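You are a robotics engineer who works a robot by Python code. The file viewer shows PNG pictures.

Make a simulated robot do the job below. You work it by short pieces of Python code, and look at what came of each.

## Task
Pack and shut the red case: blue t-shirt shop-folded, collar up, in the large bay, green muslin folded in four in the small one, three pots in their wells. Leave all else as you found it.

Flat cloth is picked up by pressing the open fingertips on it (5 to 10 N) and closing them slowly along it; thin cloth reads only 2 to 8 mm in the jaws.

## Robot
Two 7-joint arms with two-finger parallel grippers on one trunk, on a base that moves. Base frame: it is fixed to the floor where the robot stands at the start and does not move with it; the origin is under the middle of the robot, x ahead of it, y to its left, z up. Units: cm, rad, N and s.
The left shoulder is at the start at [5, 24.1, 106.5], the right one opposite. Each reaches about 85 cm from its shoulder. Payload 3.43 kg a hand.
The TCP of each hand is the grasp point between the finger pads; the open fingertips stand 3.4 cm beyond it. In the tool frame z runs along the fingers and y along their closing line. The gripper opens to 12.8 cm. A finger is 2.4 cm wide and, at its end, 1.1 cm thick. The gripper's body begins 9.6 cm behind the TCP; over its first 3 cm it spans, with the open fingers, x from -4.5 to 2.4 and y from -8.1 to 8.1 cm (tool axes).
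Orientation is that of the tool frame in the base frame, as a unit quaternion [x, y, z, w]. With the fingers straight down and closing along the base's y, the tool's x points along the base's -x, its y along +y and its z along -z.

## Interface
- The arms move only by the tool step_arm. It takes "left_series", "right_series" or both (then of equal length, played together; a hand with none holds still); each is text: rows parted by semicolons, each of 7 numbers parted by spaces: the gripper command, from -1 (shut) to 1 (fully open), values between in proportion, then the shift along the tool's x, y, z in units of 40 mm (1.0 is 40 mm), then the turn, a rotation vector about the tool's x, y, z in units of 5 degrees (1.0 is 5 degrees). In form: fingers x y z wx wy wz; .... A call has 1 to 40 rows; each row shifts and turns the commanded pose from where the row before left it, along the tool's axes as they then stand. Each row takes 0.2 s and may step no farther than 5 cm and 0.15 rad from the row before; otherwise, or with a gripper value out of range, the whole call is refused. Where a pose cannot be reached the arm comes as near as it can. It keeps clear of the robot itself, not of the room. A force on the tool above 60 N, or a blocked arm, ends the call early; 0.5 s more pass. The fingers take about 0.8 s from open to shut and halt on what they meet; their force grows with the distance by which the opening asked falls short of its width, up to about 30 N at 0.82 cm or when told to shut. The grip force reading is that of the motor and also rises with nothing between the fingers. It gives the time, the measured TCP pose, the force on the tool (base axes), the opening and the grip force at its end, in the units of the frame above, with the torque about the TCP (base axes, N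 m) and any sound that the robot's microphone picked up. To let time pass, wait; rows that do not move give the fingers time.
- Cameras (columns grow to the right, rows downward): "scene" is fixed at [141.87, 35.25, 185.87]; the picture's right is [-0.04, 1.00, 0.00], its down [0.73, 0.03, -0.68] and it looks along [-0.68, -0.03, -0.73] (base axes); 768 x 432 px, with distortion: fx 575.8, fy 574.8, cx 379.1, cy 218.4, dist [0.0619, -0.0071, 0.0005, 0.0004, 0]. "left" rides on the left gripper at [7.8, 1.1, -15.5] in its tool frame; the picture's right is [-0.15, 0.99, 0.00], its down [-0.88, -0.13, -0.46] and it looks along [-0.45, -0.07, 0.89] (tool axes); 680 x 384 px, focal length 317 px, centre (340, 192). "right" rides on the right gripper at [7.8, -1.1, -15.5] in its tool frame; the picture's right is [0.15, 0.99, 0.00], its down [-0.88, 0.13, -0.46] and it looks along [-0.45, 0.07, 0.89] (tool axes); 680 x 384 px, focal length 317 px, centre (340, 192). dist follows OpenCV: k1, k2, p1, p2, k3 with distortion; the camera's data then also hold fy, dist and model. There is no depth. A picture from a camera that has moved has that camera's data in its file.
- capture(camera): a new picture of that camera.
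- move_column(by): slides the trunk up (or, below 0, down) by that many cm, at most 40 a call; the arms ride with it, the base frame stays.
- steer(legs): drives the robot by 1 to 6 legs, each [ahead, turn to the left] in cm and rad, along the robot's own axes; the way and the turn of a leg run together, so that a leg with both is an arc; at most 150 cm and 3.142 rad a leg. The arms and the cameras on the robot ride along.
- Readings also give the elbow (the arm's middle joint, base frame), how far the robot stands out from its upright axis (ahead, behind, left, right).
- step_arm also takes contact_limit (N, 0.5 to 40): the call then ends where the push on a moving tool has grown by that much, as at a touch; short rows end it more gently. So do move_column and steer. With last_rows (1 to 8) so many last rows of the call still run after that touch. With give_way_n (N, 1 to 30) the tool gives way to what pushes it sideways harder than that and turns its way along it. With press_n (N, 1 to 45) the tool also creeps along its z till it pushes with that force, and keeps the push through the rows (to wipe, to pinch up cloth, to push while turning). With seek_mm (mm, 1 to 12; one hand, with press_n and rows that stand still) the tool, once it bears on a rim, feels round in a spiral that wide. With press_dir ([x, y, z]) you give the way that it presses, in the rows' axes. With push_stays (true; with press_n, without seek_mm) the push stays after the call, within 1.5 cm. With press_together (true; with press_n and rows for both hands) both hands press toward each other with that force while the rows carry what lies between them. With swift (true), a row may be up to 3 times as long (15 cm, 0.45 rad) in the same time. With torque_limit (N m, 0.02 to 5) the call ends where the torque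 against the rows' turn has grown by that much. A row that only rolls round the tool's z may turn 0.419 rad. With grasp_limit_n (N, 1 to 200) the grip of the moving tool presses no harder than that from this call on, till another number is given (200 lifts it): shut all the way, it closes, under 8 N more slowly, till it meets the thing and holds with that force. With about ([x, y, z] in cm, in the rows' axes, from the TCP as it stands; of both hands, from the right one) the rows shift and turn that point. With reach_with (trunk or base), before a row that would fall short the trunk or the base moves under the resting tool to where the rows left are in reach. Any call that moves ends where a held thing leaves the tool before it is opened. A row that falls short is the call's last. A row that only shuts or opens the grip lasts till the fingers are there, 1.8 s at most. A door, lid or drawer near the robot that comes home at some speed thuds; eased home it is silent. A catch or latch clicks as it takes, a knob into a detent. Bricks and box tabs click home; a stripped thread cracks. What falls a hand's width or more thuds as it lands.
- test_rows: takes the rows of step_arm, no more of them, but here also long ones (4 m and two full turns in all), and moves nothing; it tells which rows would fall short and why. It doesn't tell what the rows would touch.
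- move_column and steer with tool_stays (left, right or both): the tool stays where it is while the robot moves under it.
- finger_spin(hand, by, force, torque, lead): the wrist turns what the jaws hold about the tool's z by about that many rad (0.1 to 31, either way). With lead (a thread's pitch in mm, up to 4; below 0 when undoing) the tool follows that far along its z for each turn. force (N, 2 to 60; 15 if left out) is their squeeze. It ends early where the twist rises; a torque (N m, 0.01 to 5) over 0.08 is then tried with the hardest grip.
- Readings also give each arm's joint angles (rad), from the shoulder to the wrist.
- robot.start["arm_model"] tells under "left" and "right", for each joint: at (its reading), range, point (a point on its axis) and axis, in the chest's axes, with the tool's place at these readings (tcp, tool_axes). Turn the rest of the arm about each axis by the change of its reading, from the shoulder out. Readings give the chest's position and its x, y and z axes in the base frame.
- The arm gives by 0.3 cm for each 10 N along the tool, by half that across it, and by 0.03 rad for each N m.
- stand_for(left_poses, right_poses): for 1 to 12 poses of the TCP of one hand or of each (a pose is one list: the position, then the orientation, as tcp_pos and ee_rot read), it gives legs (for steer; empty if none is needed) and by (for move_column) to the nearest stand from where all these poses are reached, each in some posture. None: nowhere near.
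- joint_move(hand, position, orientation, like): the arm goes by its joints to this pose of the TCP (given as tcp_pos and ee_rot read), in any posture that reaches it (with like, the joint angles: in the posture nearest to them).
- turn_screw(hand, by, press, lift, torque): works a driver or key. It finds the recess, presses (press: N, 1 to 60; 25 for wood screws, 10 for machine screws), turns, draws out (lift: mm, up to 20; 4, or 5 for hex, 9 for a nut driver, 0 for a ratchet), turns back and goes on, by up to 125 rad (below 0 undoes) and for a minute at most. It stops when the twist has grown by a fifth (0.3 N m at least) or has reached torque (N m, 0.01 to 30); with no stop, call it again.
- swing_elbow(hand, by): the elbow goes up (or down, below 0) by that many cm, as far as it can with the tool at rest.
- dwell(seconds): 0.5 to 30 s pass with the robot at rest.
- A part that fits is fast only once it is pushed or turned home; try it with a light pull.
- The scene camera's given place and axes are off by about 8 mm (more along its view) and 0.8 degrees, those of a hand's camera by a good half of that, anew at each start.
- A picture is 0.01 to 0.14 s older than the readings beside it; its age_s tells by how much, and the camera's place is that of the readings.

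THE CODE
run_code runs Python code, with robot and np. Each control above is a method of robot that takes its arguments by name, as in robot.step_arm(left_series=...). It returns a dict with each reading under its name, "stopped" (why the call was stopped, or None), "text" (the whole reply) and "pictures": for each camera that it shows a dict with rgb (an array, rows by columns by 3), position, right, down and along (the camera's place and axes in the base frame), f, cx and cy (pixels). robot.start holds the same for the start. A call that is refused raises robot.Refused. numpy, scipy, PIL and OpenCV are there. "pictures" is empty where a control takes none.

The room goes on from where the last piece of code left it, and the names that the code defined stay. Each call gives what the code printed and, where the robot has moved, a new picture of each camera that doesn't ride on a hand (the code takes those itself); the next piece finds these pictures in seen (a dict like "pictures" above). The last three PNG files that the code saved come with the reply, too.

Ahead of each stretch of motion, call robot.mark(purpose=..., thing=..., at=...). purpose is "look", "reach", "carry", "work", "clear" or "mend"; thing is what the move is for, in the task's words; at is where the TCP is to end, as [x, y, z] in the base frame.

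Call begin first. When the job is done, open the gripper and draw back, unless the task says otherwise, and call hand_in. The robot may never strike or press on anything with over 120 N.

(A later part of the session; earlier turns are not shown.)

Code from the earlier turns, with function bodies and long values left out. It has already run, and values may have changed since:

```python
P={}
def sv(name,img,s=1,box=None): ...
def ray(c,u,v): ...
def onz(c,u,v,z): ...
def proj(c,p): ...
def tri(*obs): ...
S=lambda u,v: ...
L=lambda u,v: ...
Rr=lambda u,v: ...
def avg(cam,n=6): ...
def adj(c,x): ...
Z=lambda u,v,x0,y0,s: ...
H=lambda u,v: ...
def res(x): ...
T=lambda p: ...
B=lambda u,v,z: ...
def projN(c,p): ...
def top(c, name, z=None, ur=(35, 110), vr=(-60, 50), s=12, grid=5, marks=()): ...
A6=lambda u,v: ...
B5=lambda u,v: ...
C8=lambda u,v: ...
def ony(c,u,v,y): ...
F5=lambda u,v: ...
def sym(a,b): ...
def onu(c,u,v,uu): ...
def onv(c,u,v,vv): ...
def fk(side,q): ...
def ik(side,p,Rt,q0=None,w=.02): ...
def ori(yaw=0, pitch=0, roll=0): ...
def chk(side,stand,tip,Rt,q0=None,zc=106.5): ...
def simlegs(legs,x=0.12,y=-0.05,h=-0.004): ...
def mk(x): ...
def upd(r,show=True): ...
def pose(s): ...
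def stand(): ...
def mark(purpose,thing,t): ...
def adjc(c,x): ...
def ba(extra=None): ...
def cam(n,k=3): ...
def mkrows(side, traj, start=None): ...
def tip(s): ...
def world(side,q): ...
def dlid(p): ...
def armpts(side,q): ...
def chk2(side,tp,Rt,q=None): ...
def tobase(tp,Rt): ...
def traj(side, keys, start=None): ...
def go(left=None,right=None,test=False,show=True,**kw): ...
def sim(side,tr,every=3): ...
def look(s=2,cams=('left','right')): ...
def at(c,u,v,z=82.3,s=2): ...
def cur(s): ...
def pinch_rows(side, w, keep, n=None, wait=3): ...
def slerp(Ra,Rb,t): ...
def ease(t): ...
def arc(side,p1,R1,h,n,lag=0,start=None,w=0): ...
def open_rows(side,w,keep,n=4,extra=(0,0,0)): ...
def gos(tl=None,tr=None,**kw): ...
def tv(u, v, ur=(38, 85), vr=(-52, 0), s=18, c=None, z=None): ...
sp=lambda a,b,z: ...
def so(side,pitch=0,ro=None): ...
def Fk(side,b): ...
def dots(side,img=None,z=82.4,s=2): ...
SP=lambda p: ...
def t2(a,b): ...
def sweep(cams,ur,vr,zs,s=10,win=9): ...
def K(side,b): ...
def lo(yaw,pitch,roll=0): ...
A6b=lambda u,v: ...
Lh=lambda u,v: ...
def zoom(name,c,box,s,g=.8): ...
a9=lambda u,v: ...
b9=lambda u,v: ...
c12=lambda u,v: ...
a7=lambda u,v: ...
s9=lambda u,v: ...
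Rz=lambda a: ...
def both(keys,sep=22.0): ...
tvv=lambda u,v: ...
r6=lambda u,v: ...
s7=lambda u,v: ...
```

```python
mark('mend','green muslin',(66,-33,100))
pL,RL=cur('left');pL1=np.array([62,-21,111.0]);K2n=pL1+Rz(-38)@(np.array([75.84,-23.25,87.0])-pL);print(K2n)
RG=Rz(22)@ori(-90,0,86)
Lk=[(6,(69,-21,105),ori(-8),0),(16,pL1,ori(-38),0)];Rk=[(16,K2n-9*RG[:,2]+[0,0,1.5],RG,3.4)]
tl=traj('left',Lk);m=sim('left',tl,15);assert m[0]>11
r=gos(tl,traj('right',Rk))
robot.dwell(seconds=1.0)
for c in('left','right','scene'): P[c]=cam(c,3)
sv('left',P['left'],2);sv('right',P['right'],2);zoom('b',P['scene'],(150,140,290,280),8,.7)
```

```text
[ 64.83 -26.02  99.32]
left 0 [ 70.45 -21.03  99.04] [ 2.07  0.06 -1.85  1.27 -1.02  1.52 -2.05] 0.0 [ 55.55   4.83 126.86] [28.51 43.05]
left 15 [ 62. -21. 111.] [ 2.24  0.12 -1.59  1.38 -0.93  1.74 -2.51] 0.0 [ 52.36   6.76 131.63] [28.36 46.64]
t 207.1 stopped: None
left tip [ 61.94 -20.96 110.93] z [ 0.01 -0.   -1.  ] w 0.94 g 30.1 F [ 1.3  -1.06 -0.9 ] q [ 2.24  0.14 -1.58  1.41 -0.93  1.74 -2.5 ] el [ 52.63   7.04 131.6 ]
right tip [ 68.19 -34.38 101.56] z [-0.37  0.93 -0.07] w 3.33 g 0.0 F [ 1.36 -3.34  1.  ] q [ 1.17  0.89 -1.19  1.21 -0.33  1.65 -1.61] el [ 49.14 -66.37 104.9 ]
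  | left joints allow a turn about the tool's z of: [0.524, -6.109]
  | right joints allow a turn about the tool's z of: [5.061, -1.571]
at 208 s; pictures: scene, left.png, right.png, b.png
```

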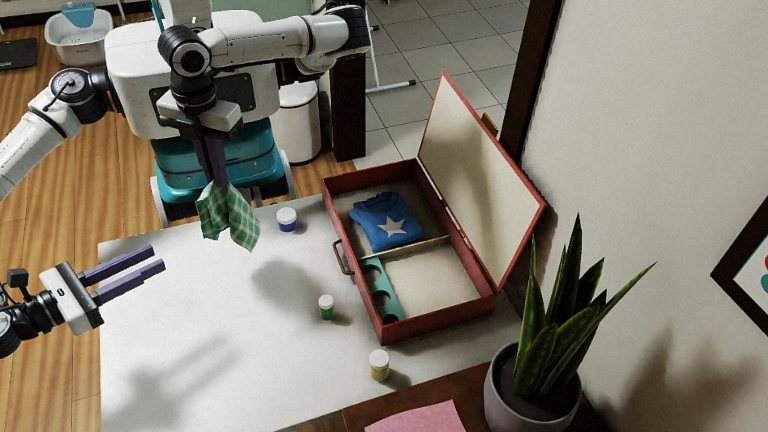

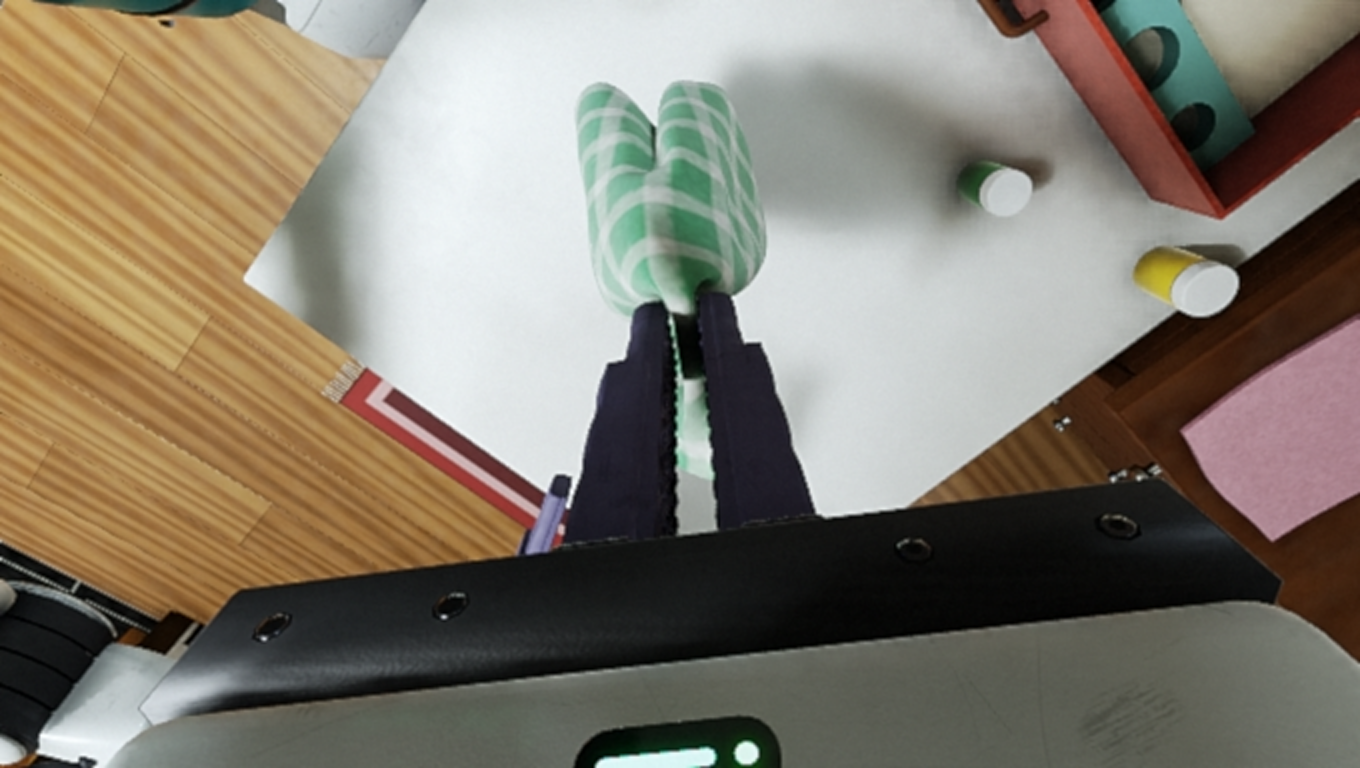

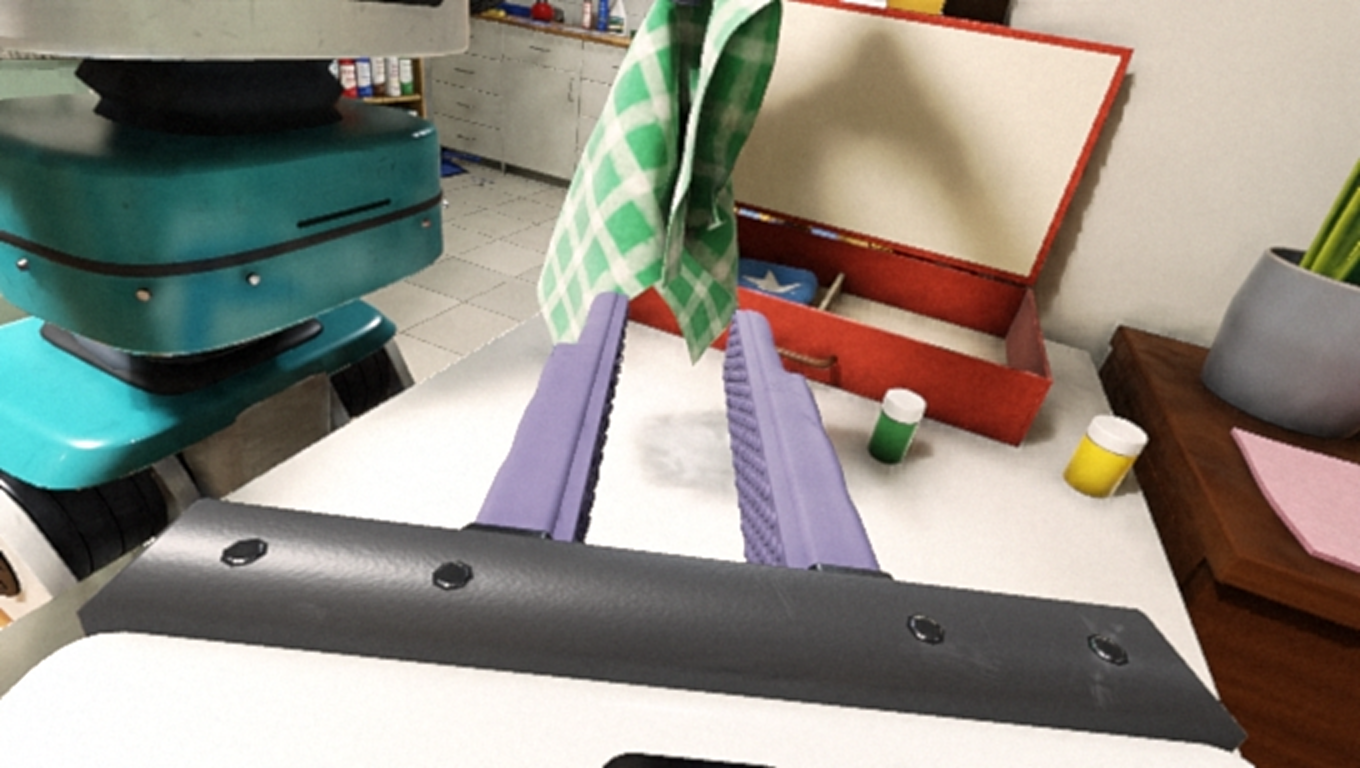

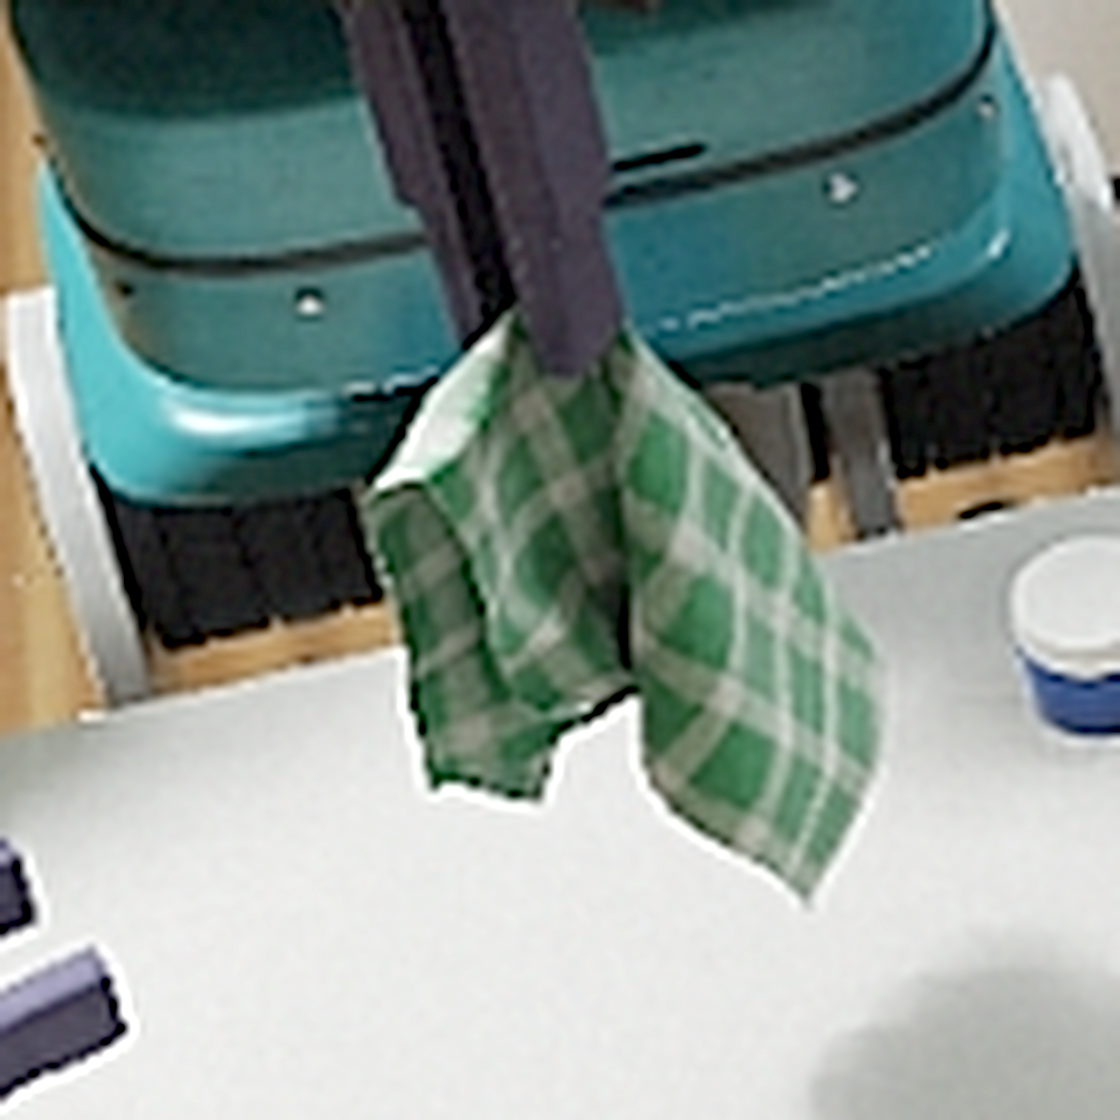

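```python
print(cur('left'),cur('right'))
```

```text
(array([ 61.94, -20.96, 110.93]), array([[-0.79,  0.62,  0.01],
       [ 0.62,  0.79, -0.  ],
       [-0.01,  0.  , -1.  ]])) (array([ 68.19, -34.38, 101.56]), array([[-0.03,  0.93, -0.37],
       [ 0.06,  0.37,  0.93],
       [ 1.  ,  0.  , -0.07]]))
at 208 s; pictures: none, as the robot has not moved
```

```python
look(cams=('left','right'))
P['scene']=cam('scene',4)
zoom('scene',P['scene'],(150,140,300,270),8)
zoom('rightz',P['right'],(250,60,420,220),6)
sv('right',P['right'],2)
```

```text
at 208 s; pictures: scene.png, rightz.png, right.png
```

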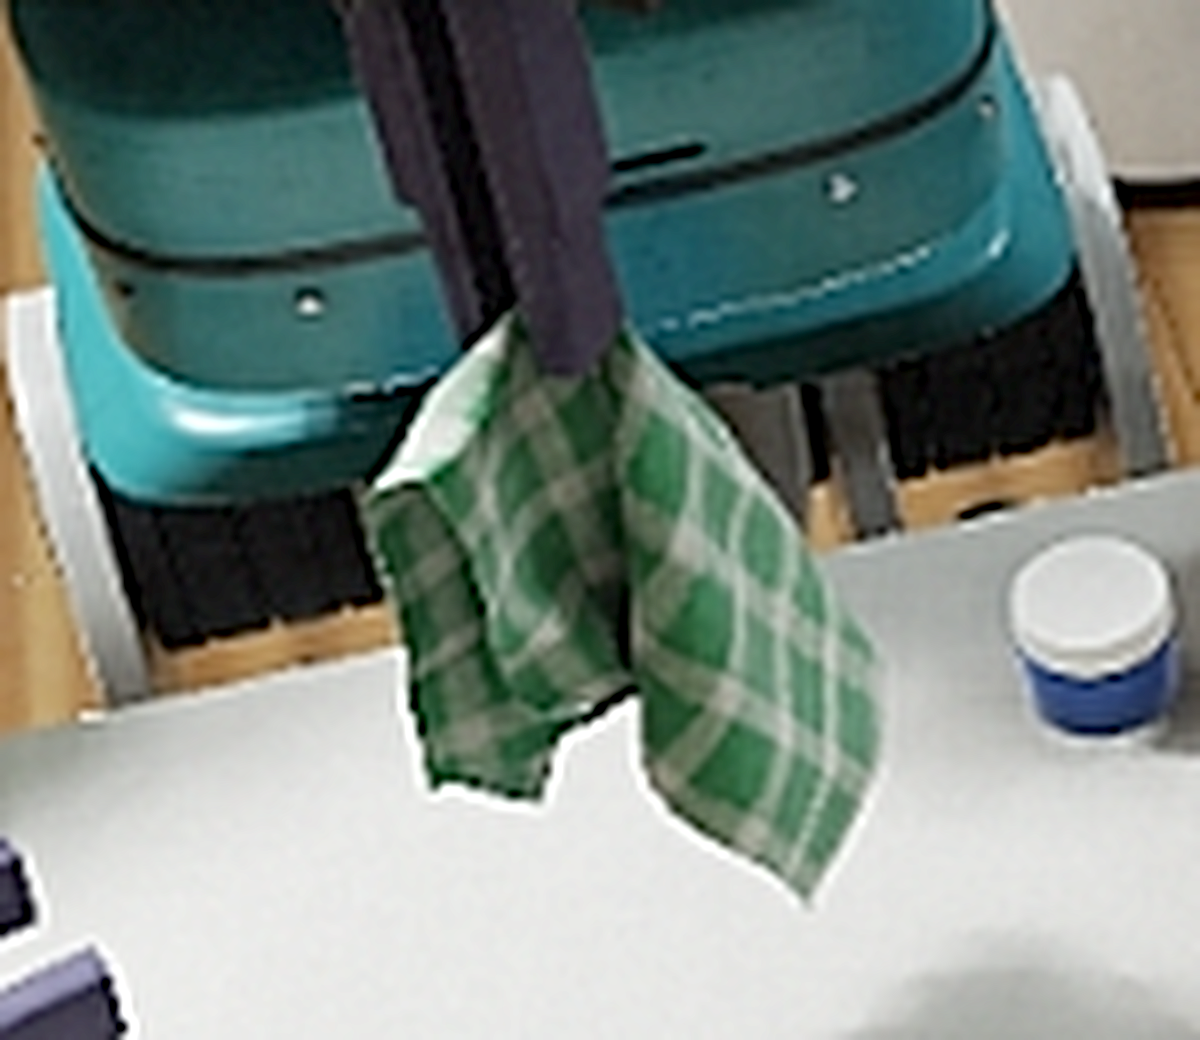

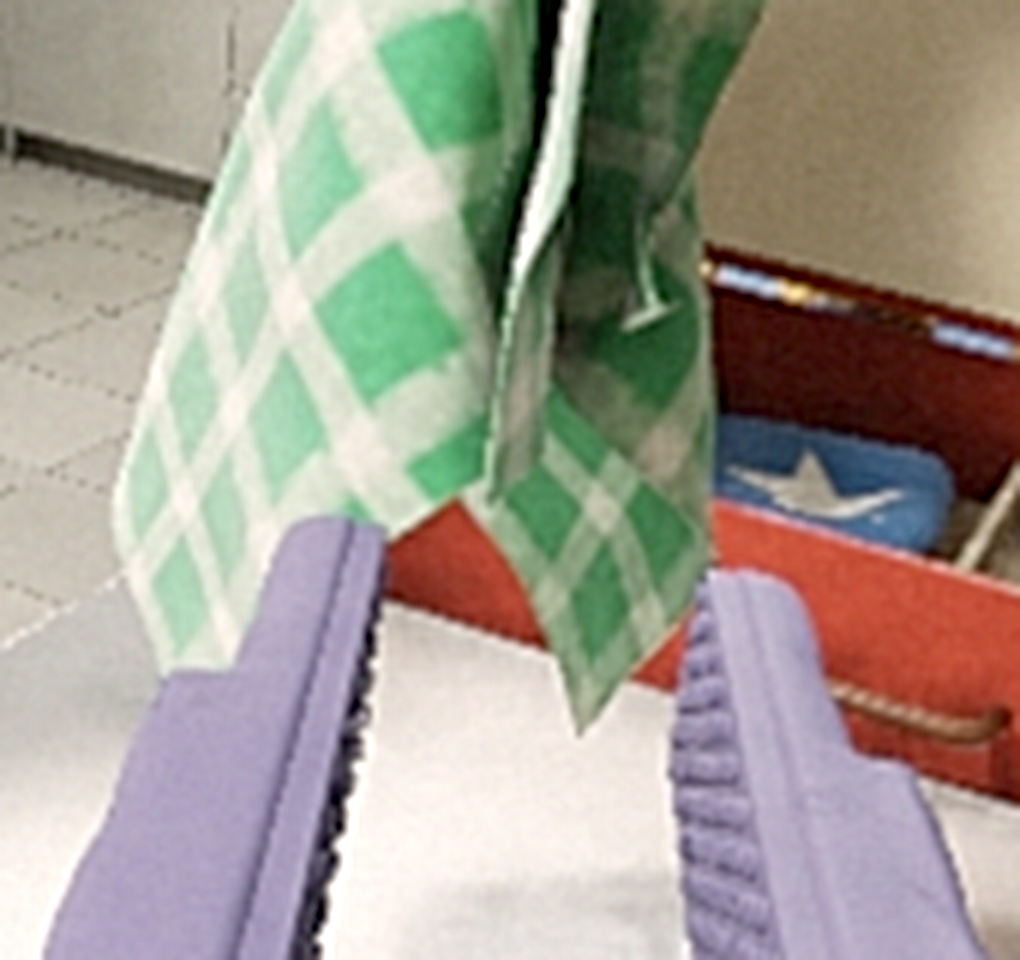

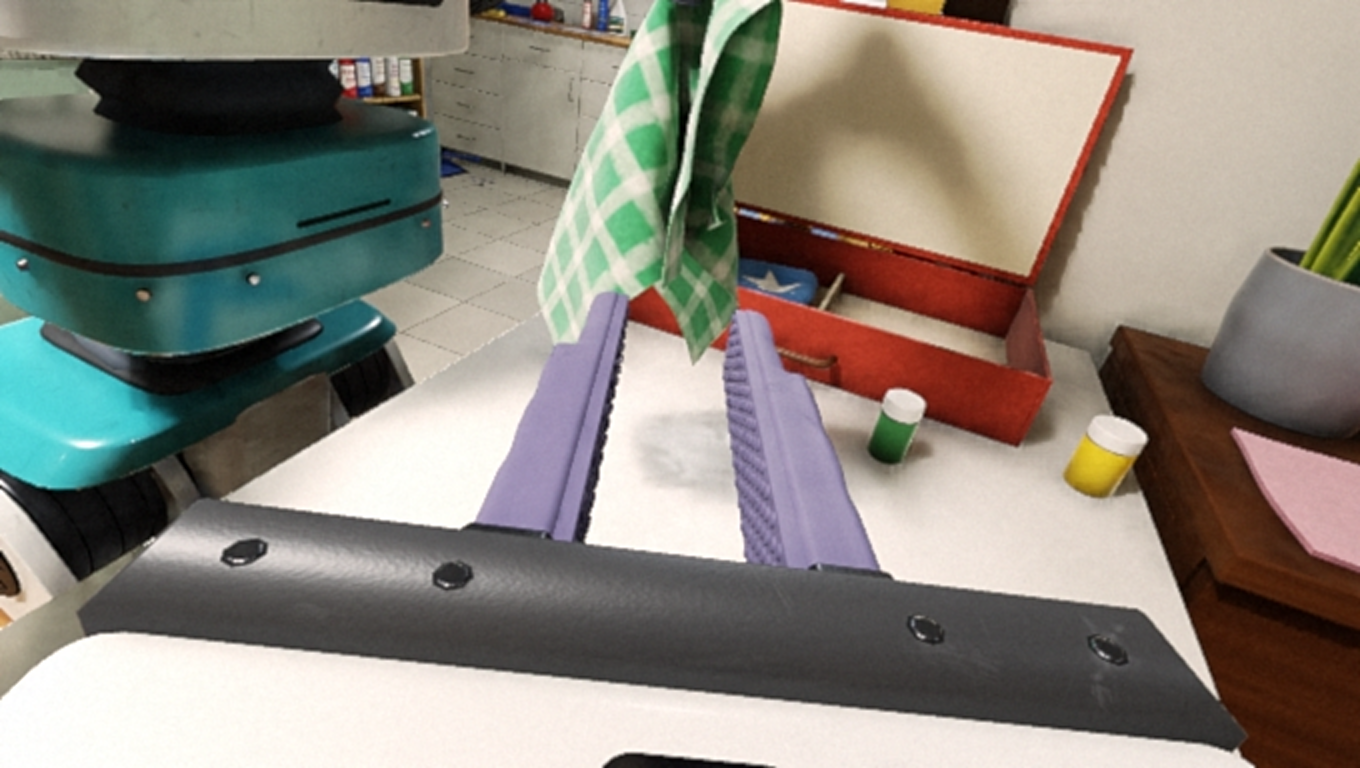

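```python
def tr2(a,b):
    p,e=tri((P['right'],*Z(*a,250,60,6)),(P['scene'],*Z(*b,150,140,8)));return np.round(T(p),2),e
print('K2',tr2((490,500),(432,790)))
print('K2b',tr2((490,500),(540,800)))
print('other',tr2((670,315),(520,710)),tr2((625,325),(520,710)),tr2((625,325),(635,690)),tr2((670,315),(635,690)))
print('bottom',tr2((582,735),(810,905)))
print('edge',tr2((570,200),(370,495)),tr2((520,280),(370,495)),tr2((560,100),(370,495)))
p,Rm=cur('right')
for k in [tr2((490,500),(432,790))[0],tr2((670,315),(520,710))[0]]: print(Rm.T@(k-p))
sv('left',P['left'],2)
```

```text
K2 (array([ 64.28, -25.94,  99.47]), [0.02, 0.02])
K2b (array([ 63.68, -23.59,  98.16]), [0.42, 0.42])
other (array([ 65.69, -23.4 , 102.56]), [0.28, 0.28]) (array([ 65.07, -23.42, 102.12]), [0.15, 0.15]) (array([ 64.3 , -20.74, 101.21]), [0.06, 0.06]) (array([ 64.97, -20.73, 101.7 ]), [0.21, 0.21])
bottom (array([ 64.02, -17.84,  91.38]), [0.12, 0.12])
edge (array([ 63.16, -25.36, 105.68]), [2.04, 2.04]) (array([ 62.41, -25.46, 104.56]), [2.33, 2.33]) (array([ 63.17, -25.3 , 106.57]), [1.41, 1.41])
[-1.46 -0.47  9.41]
[ 1.74  1.8  11.03]
at 208 s; pictures: left.png
```

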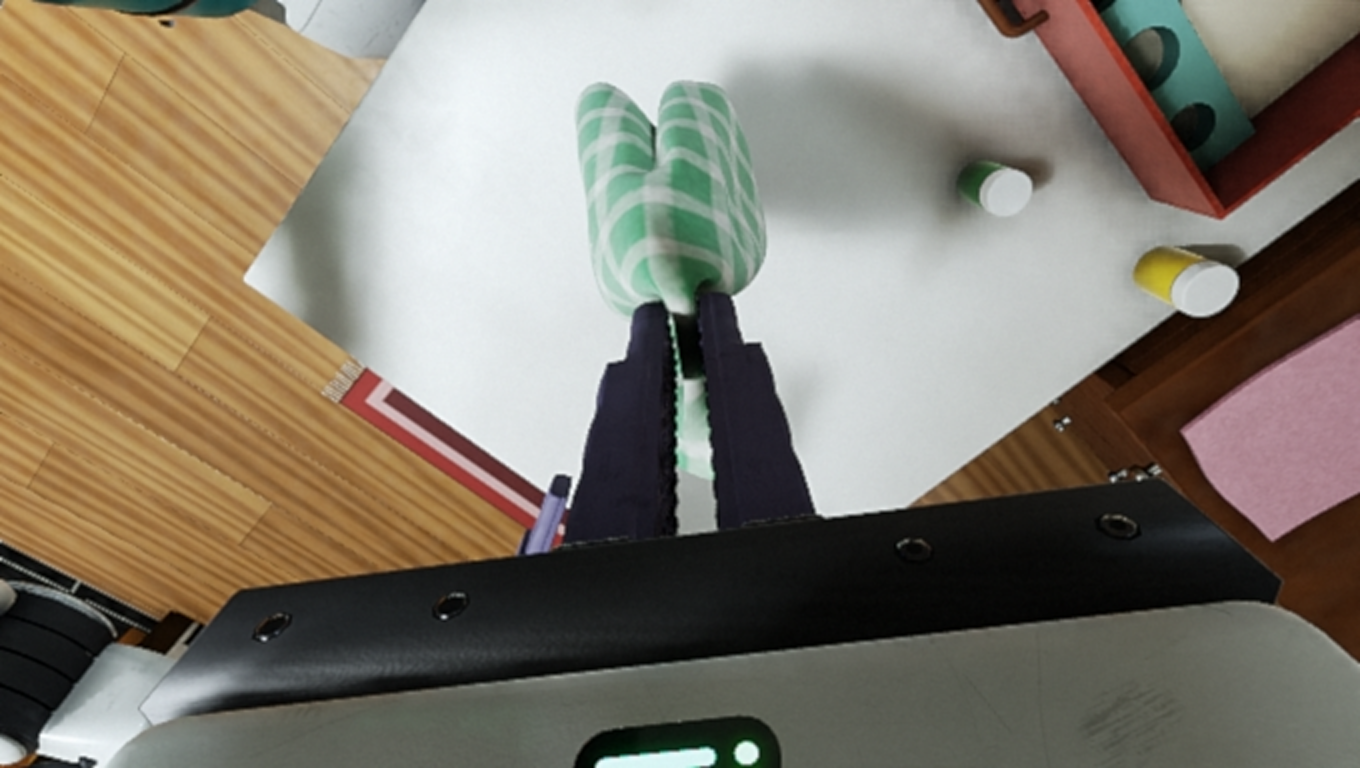

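```python
K2=np.array([64.28,-25.94,99.47]);p,Rm=cur('right')
tg=K2+1.8*Rm[:,2]+.9*Rm[:,0]+.2*Rm[:,1]
mark('mend','green muslin',tg)
tr=traj('right',[(5,tg-4.5*Rm[:,2],Rm,3.0),(10,tg,Rm,2.6)])
r=gos(None,tr)
P['right']=cam('right');zoom('rightz',P['right'],(250,60,420,220),6)
P['scene']=cam('scene',4);zoom('scene',P['scene'],(150,140,300,270),8)
```

```text
t 210.8 stopped: None
left tip [ 61.97 -20.95 110.93] z [ 0.01 -0.   -1.  ] w 0.94 g 30.0 F [ 1.26 -1.15 -1.2 ] q [ 2.24  0.14 -1.58  1.4  -0.93  1.74 -2.5 ] el [ 52.6    6.95 131.5 ]
right tip [ 63.68 -24.13 100.31] z [-0.37  0.93 -0.07] w 2.73 g 0.0 F [ 0.99 -3.19  1.9 ] q [ 1.11  0.87 -1.23  1.56 -0.36  1.29 -1.58] el [ 48.97 -65.99 103.4 ]
  | right joints allow a turn about the tool's z of: [5.236, -1.92]
at 211 s; pictures: scene, rightz.png, scene.png
```

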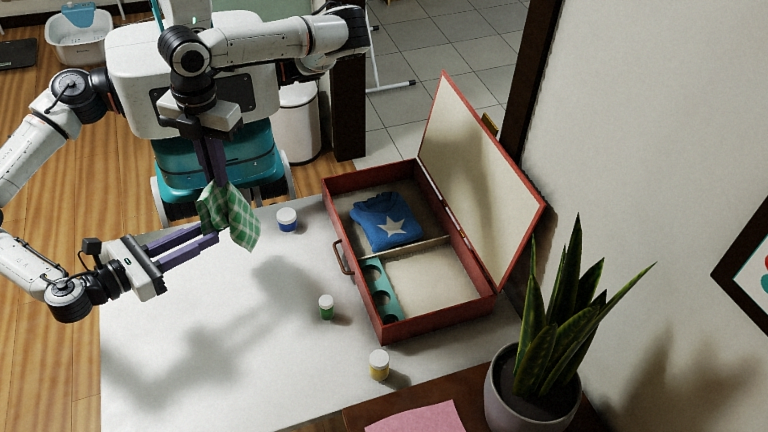

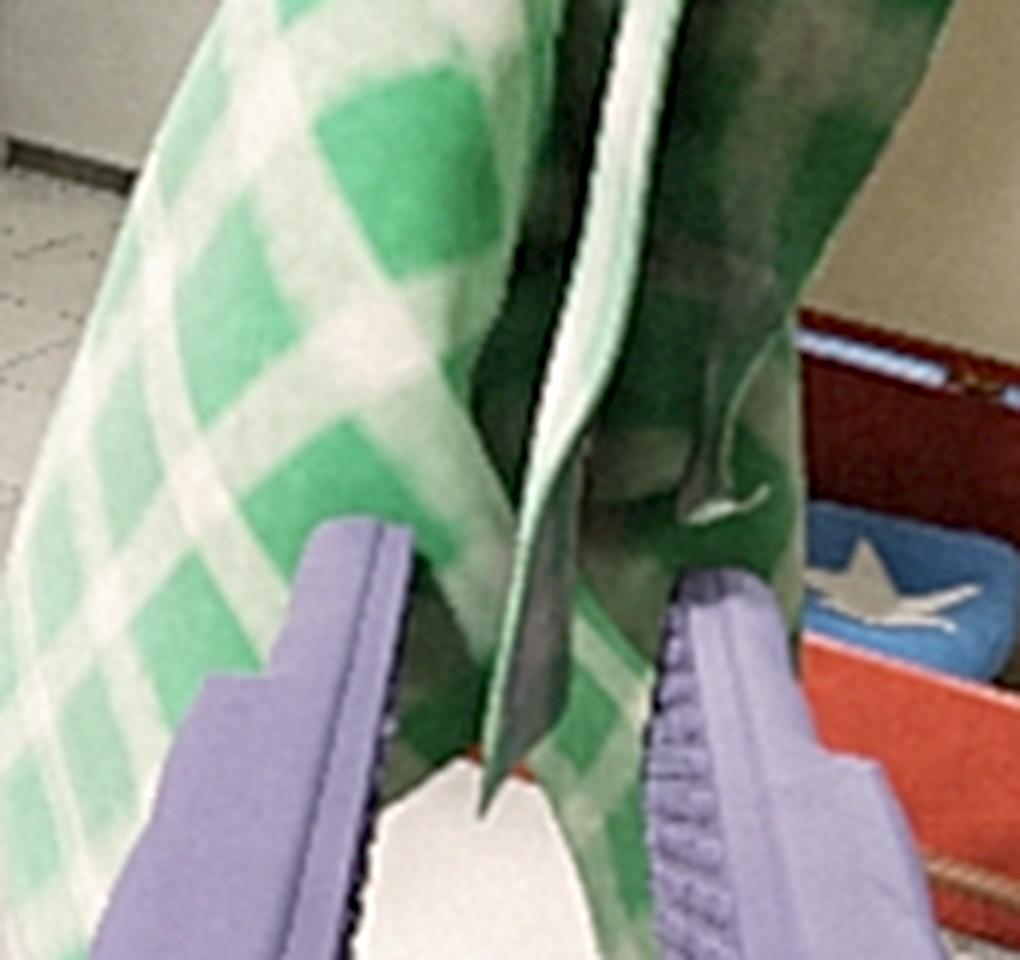

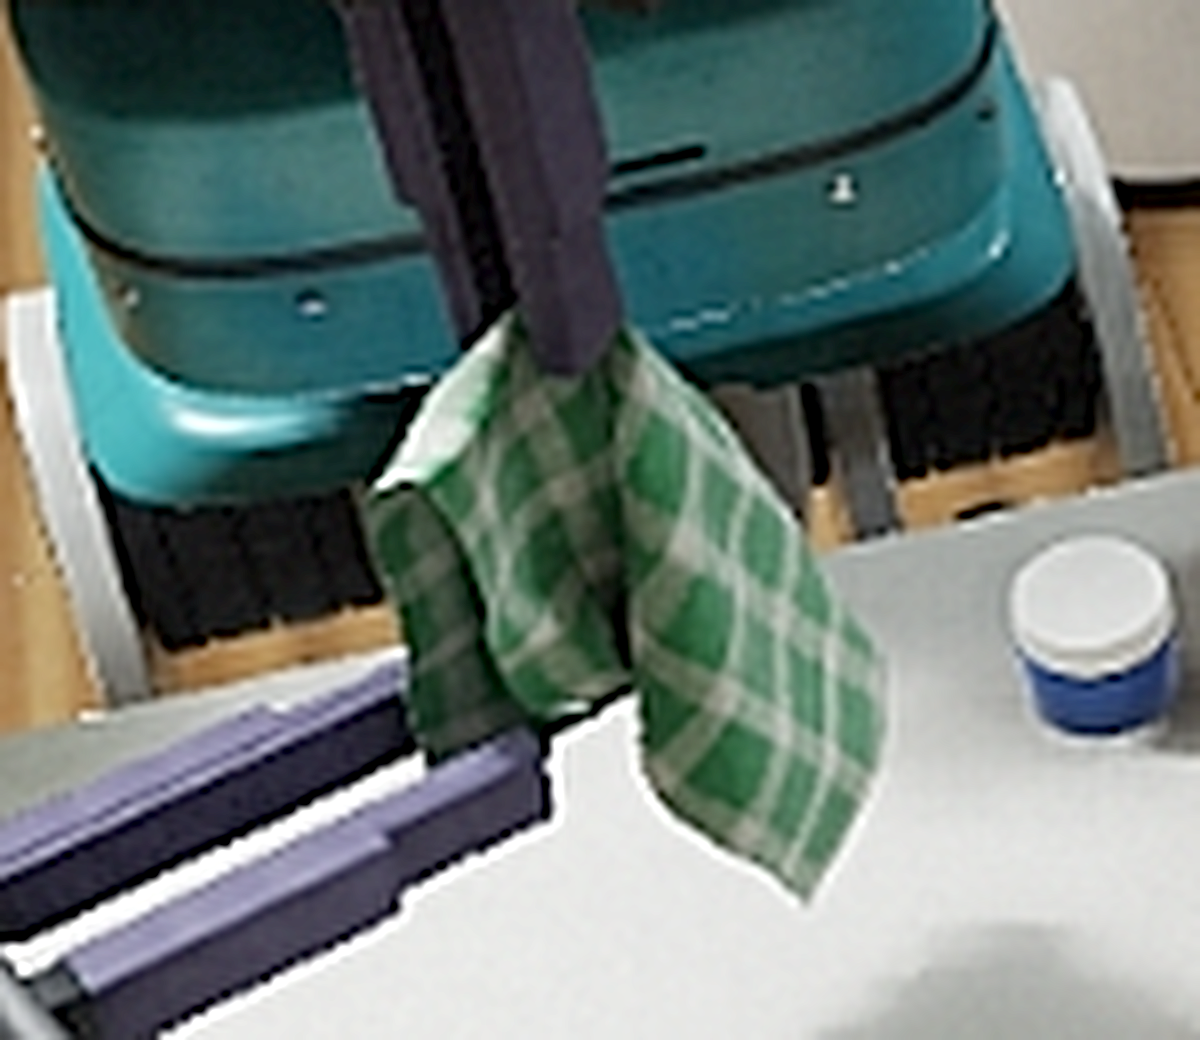

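```python
p,Rm=cur('right')
tr=[(p,Rm,1.6),(p,Rm,.6),(p,Rm,0),(p,Rm,0),(p,Rm,0)]
r=gos(None,tr)
pl,Rl=cur('left')
P['right']=cam('right');zoom('rightz',P['right'],(250,60,420,220),6)
```

```text
t 212.7 stopped: None
left tip [ 61.96 -20.97 110.93] z [ 0.01 -0.   -1.  ] w 0.94 g 30.0 F [ 1.23 -1.24 -1.1 ] q [ 2.24  0.14 -1.58  1.4  -0.93  1.74 -2.5 ] el [ 52.6    6.95 131.5 ]
right tip [ 63.69 -24.17 100.28] z [-0.37  0.92 -0.07] w 0.18 g 26.4 F [ 0.99 -3.19  1.9 ] q [ 1.1   0.87 -1.23  1.56 -0.36  1.29 -1.58] el [ 48.97 -65.99 103.4 ]
  | right joints allow a turn about the tool's z of: [5.236, -1.92]
at 213 s; pictures: scene, rightz.png
```

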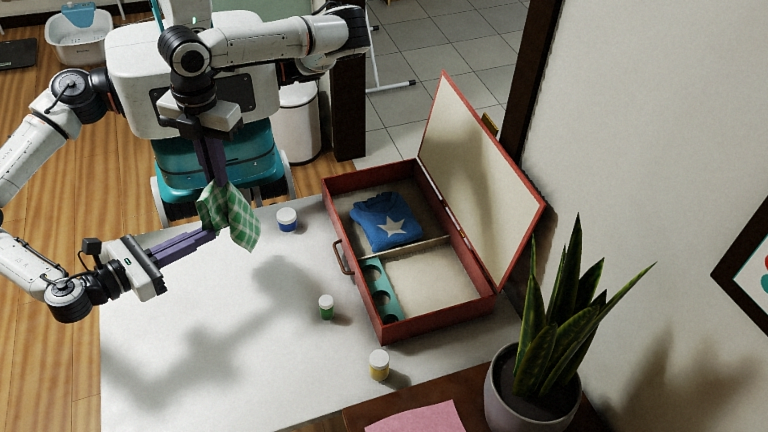

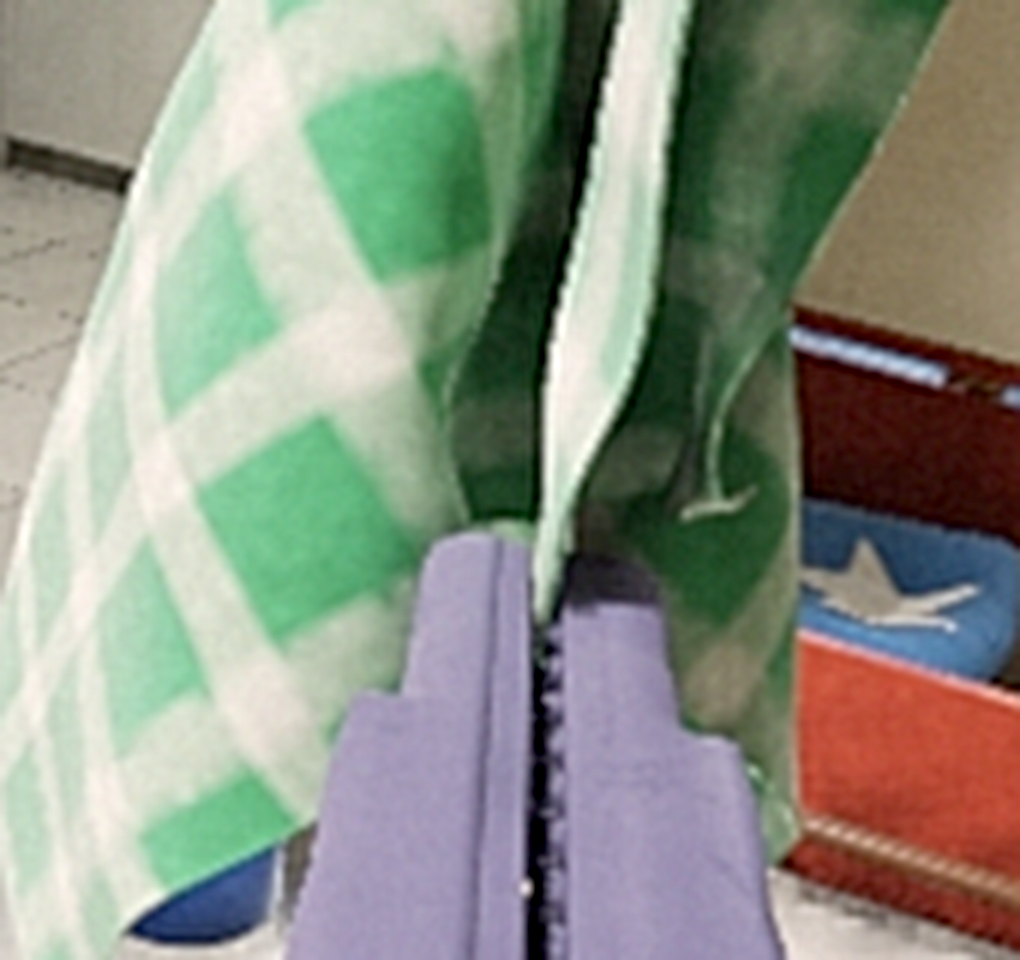

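```python
pl,Rl=cur('left')
tr1=traj('right',[(5,(65.2,-29,104),Rz(14)@ori(-90,0,70),0),(10,(66,-32,110),Rz(6)@ori(-90,0,55),0),(14,(66.5,-33.5,113),Rz(3)@ori(-90,0,50),0),(26,(68,-37,122),ori(-90,0,42),0),(40,(68,-37,122),ori(-90,0,42),0)])
for RL in [ori(90,0,-75),Rz(20)@ori(90,0,-75)]:
    tl1=traj('left',[(8,pl,Rl,0),(11,pl,Rl,3),(17,pl+[0,3,3.5],ori(-25,0,-6),3.4),(29,(64.5,-15,109),ori(40,0,-42),3.4),(40,(67,-18,102),RL,3.4)])
    print(sim('left',tl1,5))
    try: go(tl1,tr1,test=True)
    except Exception as e: print(e)
sim('right',tr1,8)
```

```text
left 0 [ 61.96 -20.97 110.93] [ 2.24  0.13 -1.58  1.39 -0.93  1.74 -2.51] 0.0 [ 52.38   6.94 131.51] [28.24 46.59]
left 5 [ 61.96 -20.97 110.93] [ 2.24  0.13 -1.58  1.39 -0.93  1.74 -2.51] 0.0 [ 52.38   6.94 131.51] [28.24 46.59]
left 10 [ 61.96 -20.97 110.93] [ 2.24  0.13 -1.58  1.39 -0.93  1.74 -2.51] 0.0 [ 52.38   6.94 131.51] [28.24 46.59]
left 15 [ 61.96 -18.43 114.17] [ 2.28  0.24 -1.57  1.41 -0.88  1.75 -2.39] 0.0 [ 51.12  10.39 132.31] [26.8  43.96]
left 20 [ 62.42 -16.59 113.49] [ 2.26  0.44 -1.6   1.55 -0.81  1.59 -2.09] 0.0 [ 50.15  16.39 130.64] [22.78 39.22]
left 25 [ 63.73 -15.27 110.74] [ 2.18  0.72 -1.68  1.76 -0.75  1.28 -1.7 ] 0.0 [ 47.91  23.88 126.25] [15.33 34.17]
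left 30 [ 65.01 -15.26 107.68] [ 2.06  0.89 -1.75  1.86 -0.67  1.03 -1.47] 0.0 [ 46.35  27.64 121.95] [ 9.7  30.27]
left 35 [ 66.45 -17.1  103.61] [ 1.76  0.97 -1.76  1.86 -0.4   0.79 -1.43] 0.0 [ 46.42  29.26 115.72] [ 3.85 24.28]
left 39 [ 67. -18. 102.] [ 1.62  0.98 -1.74  1.88 -0.27  0.7  -1.46] 0.0 [ 46.32  29.55 112.93] [ 2.7 23.1]
[ 2.7 23.1]
every row is in reach
left 0 [ 61.96 -20.97 110.93] [ 2.24  0.13 -1.58  1.39 -0.93  1.74 -2.51] 0.0 [ 52.38   6.94 131.51] [28.24 46.59]
left 5 [ 61.96 -20.97 110.93] [ 2.24  0.13 -1.58  1.39 -0.93  1.74 -2.51] 0.0 [ 52.38   6.94 131.51] [28.24 46.59]
left 10 [ 61.96 -20.97 110.93] [ 2.24  0.13 -1.58  1.39 -0.93  1.74 -2.51] 0.0 [ 52.38   6.94 131.51] [28.24 46.59]
left 15 [ 61.96 -18.43 114.17] [ 2.28  0.24 -1.57  1.41 -0.88  1.75 -2.39] 0.0 [ 51.12  10.39 132.31] [26.8  43.96]
left 20 [ 62.42 -16.59 113.49] [ 2.26  0.43 -1.6   1.53 -0.81  1.61 -2.1 ] 0.0 [ 50.29  15.94 130.75] [23.11 39.47]
left 25 [ 63.73 -15.27 110.74] [ 2.18  0.69 -1.68  1.72 -0.74  1.32 -1.73] 0.0 [ 48.41  23.16 126.52] [15.97 34.34]
left 30 [ 65.01 -15.26 107.68] [ 2.07  0.93 -1.77  1.92 -0.7   0.96 -1.41] 0.0 [ 45.34  28.47 121.8 ] [ 9.18 29.67]
left 35 [ 66.45 -17.1  103.61] [ 1.88  1.09 -1.9   2.15 -0.61  0.4  -1.15] 0.0 [ 42.77  31.46 116.62] [ 3.42 24.57]
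left 39 [ 67. -18. 102.] [ 1.77  1.11 -1.92  2.23 -0.55  0.14 -1.08] 0.0 [ 42.73  31.71 114.79] [ 1.82 24.65]
[ 1.82 24.47]
every row is in reach
right 0 [ 63.81 -24.56 100.52] [ 1.12  0.89 -1.23  1.57 -0.36  1.29 -1.56] 0.0 [ 48.67 -66.27 103.88] [76.15 51.14]
right 8 [ 65.86 -31.51 108.94] [ 1.58  1.09 -1.22  1.74 -0.68  1.34 -0.97] 0.0 [ 45.52 -70.08 113.22] [76.15 61.16]
right 16 [ 66.95 -34.61 115.67] [ 1.83  1.01 -1.21  1.6  -0.77  1.56 -0.74] 0.0 [ 46.82 -68.69 117.64] [76.15 66.07]
right 24 [ 67.98 -36.96 121.88] [ 2.    0.88 -1.22  1.35 -0.81  1.78 -0.68] 0.0 [ 48.5  -66.05 121.86] [76.15 69.72]
right 32 [ 68. -37. 122.] [ 2.    0.88 -1.22  1.34 -0.81  1.78 -0.68] 0.0 [ 48.52 -65.99 121.95] [76.15 69.79]
right 39 [ 68. -37. 122.] [ 2.    0.88 -1.22  1.34 -0.81  1.78 -0.68] 0.0 [ 48.52 -65.99 121.95] [76.15 69.79]
at 213 s; pictures: scene
```

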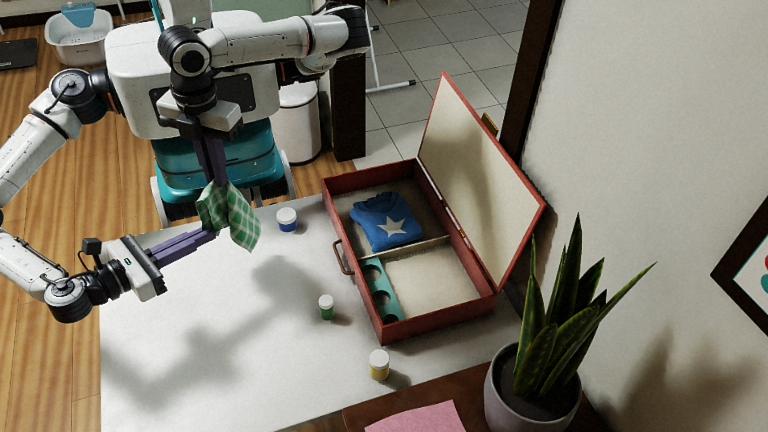

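```python
import io,contextlib
def simq(side,tr):
    with contextlib.redirect_stdout(io.StringIO()) as f: m=sim(side,tr,100)
    return m,f.getvalue().strip().split('\n')[-1]
for v,z,rl in [(-26,106,-55),(-26,104,-62),(-28,104,-62),(-28,106,-55),(-28,108,-60),(-30,105,-65)]:
    RL=ori(90,0,rl)
    tl1=traj('left',[(8,pl,Rl,0),(11,pl,Rl,3),(17,pl+[0,1,3.5],ori(-25,0,-6),3.4),(29,(65,-22,z+6),ori(40,0,rl*.55),3.4),(40,(68,v,z),RL,3.4)])
    print(v,z,rl,*simq('left',tl1))
```

```text
-26 106 -55 [15.06 37.15] left 39 [ 68. -26. 106.] [ 2.03  0.61 -1.88  1.77 -0.53  0.7  -0.86] 0.0 [ 51.62  21.24 123.62] [15.06 37.15]
-26 104 -62 [11.21 34.56] left 39 [ 68. -26. 104.] [ 1.88  0.68 -1.83  1.81 -0.51  0.61 -1.  ] 0.0 [ 51.84  23.03 119.64] [11.21 34.56]
-28 104 -62 [12.61 36.53] left 39 [ 68. -28. 104.] [ 1.88  0.63 -1.83  1.8  -0.51  0.57 -0.97] 0.0 [ 52.8   21.58 119.98] [12.61 36.53]
-28 106 -55 [16.47 39.11] left 39 [ 68. -28. 106.] [ 2.03  0.56 -1.87  1.75 -0.54  0.67 -0.84] 0.0 [ 52.44  19.73 124.02] [16.47 39.11]
-28 108 -60 [14.92 37.87] left 39 [ 68. -28. 108.] [ 2.    0.6  -1.83  1.76 -0.48  0.65 -0.9 ] 0.0 [ 52.15  20.89 123.  ] [14.92 37.87]
-30 105 -65 [13.16 37.82] left 39 [ 68. -30. 105.] [ 1.85  0.59 -1.8   1.78 -0.49  0.53 -0.99] 0.0 [ 53.55  20.67 119.46] [13.16 37.83]
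at 213 s; pictures: none, as the robot has not moved
```

```python
RL=ori(90,0,-58)
tr1=traj('right',[(5,(65.2,-29,104),Rz(14)@ori(-90,0,70),0),(10,(66,-32,110),Rz(6)@ori(-90,0,55),0),(13,(66.5,-34,113),Rz(3)@ori(-90,0,50),0),(25,(68,-42,123),ori(-90,0,42),0),(40,(68,-42,123),ori(-90,0,42),0)])
tl1=traj('left',[(7,pl,Rl,0),(10,pl,Rl,3),(16,pl+[0,1,3.5],ori(-25,0,-6),3.4),(28,(65,-22,111),ori(40,0,-32),3.4),(40,(68,-26,105),RL,3.4)])
print(simq('left',tl1),simq('right',tr1))
mark('mend','green muslin',(68,-42,123))
r=gos(tl1,tr1)
look(cams=('left','right'));P['scene']=cam('scene',4);zoom('scene',P['scene'],(30,110,260,330),5)
```

```text
(array([13.32, 35.97]), 'left 39 [ 68. -26. 105.] [ 1.97  0.65 -1.86  1.79 -0.53  0.66 -0.92] 0.0 [ 51.76  22.08 121.91] [13.32 35.97]') (array([76.15, 51.14]), 'right 39 [ 68. -42. 123.] [ 2.03  0.91 -1.2   1.23 -0.81  1.91 -0.77] 0.0 [ 47.59 -66.74 122.04] [76.15 74.89]')
t 221.2 stopped: None
left tip [ 67.97 -25.93 104.99] z [-0.   -0.84 -0.54] w 3.33 g 0.1 F [ 0.44  1.11 -3.2 ] q [ 1.98  0.65 -1.87  1.8  -0.53  0.66 -0.92] el [ 51.84  22.1  122.1 ]
right tip [ 68.03 -42.03 122.92] z [-0.    0.67 -0.74] w 0.18 g 25.8 F [ 0.38 -2.3   0.5 ] q [ 2.01  0.91 -1.19  1.23 -0.82  1.91 -0.76] el [ 47.75 -66.9  121.9 ]
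  | left joints allow a turn about the tool's z of: [2.443, -4.712]
  | right joints allow a turn about the tool's z of: [4.014, -2.269]
at 221 s; pictures: scene, left.png, right.png, scene.png
```

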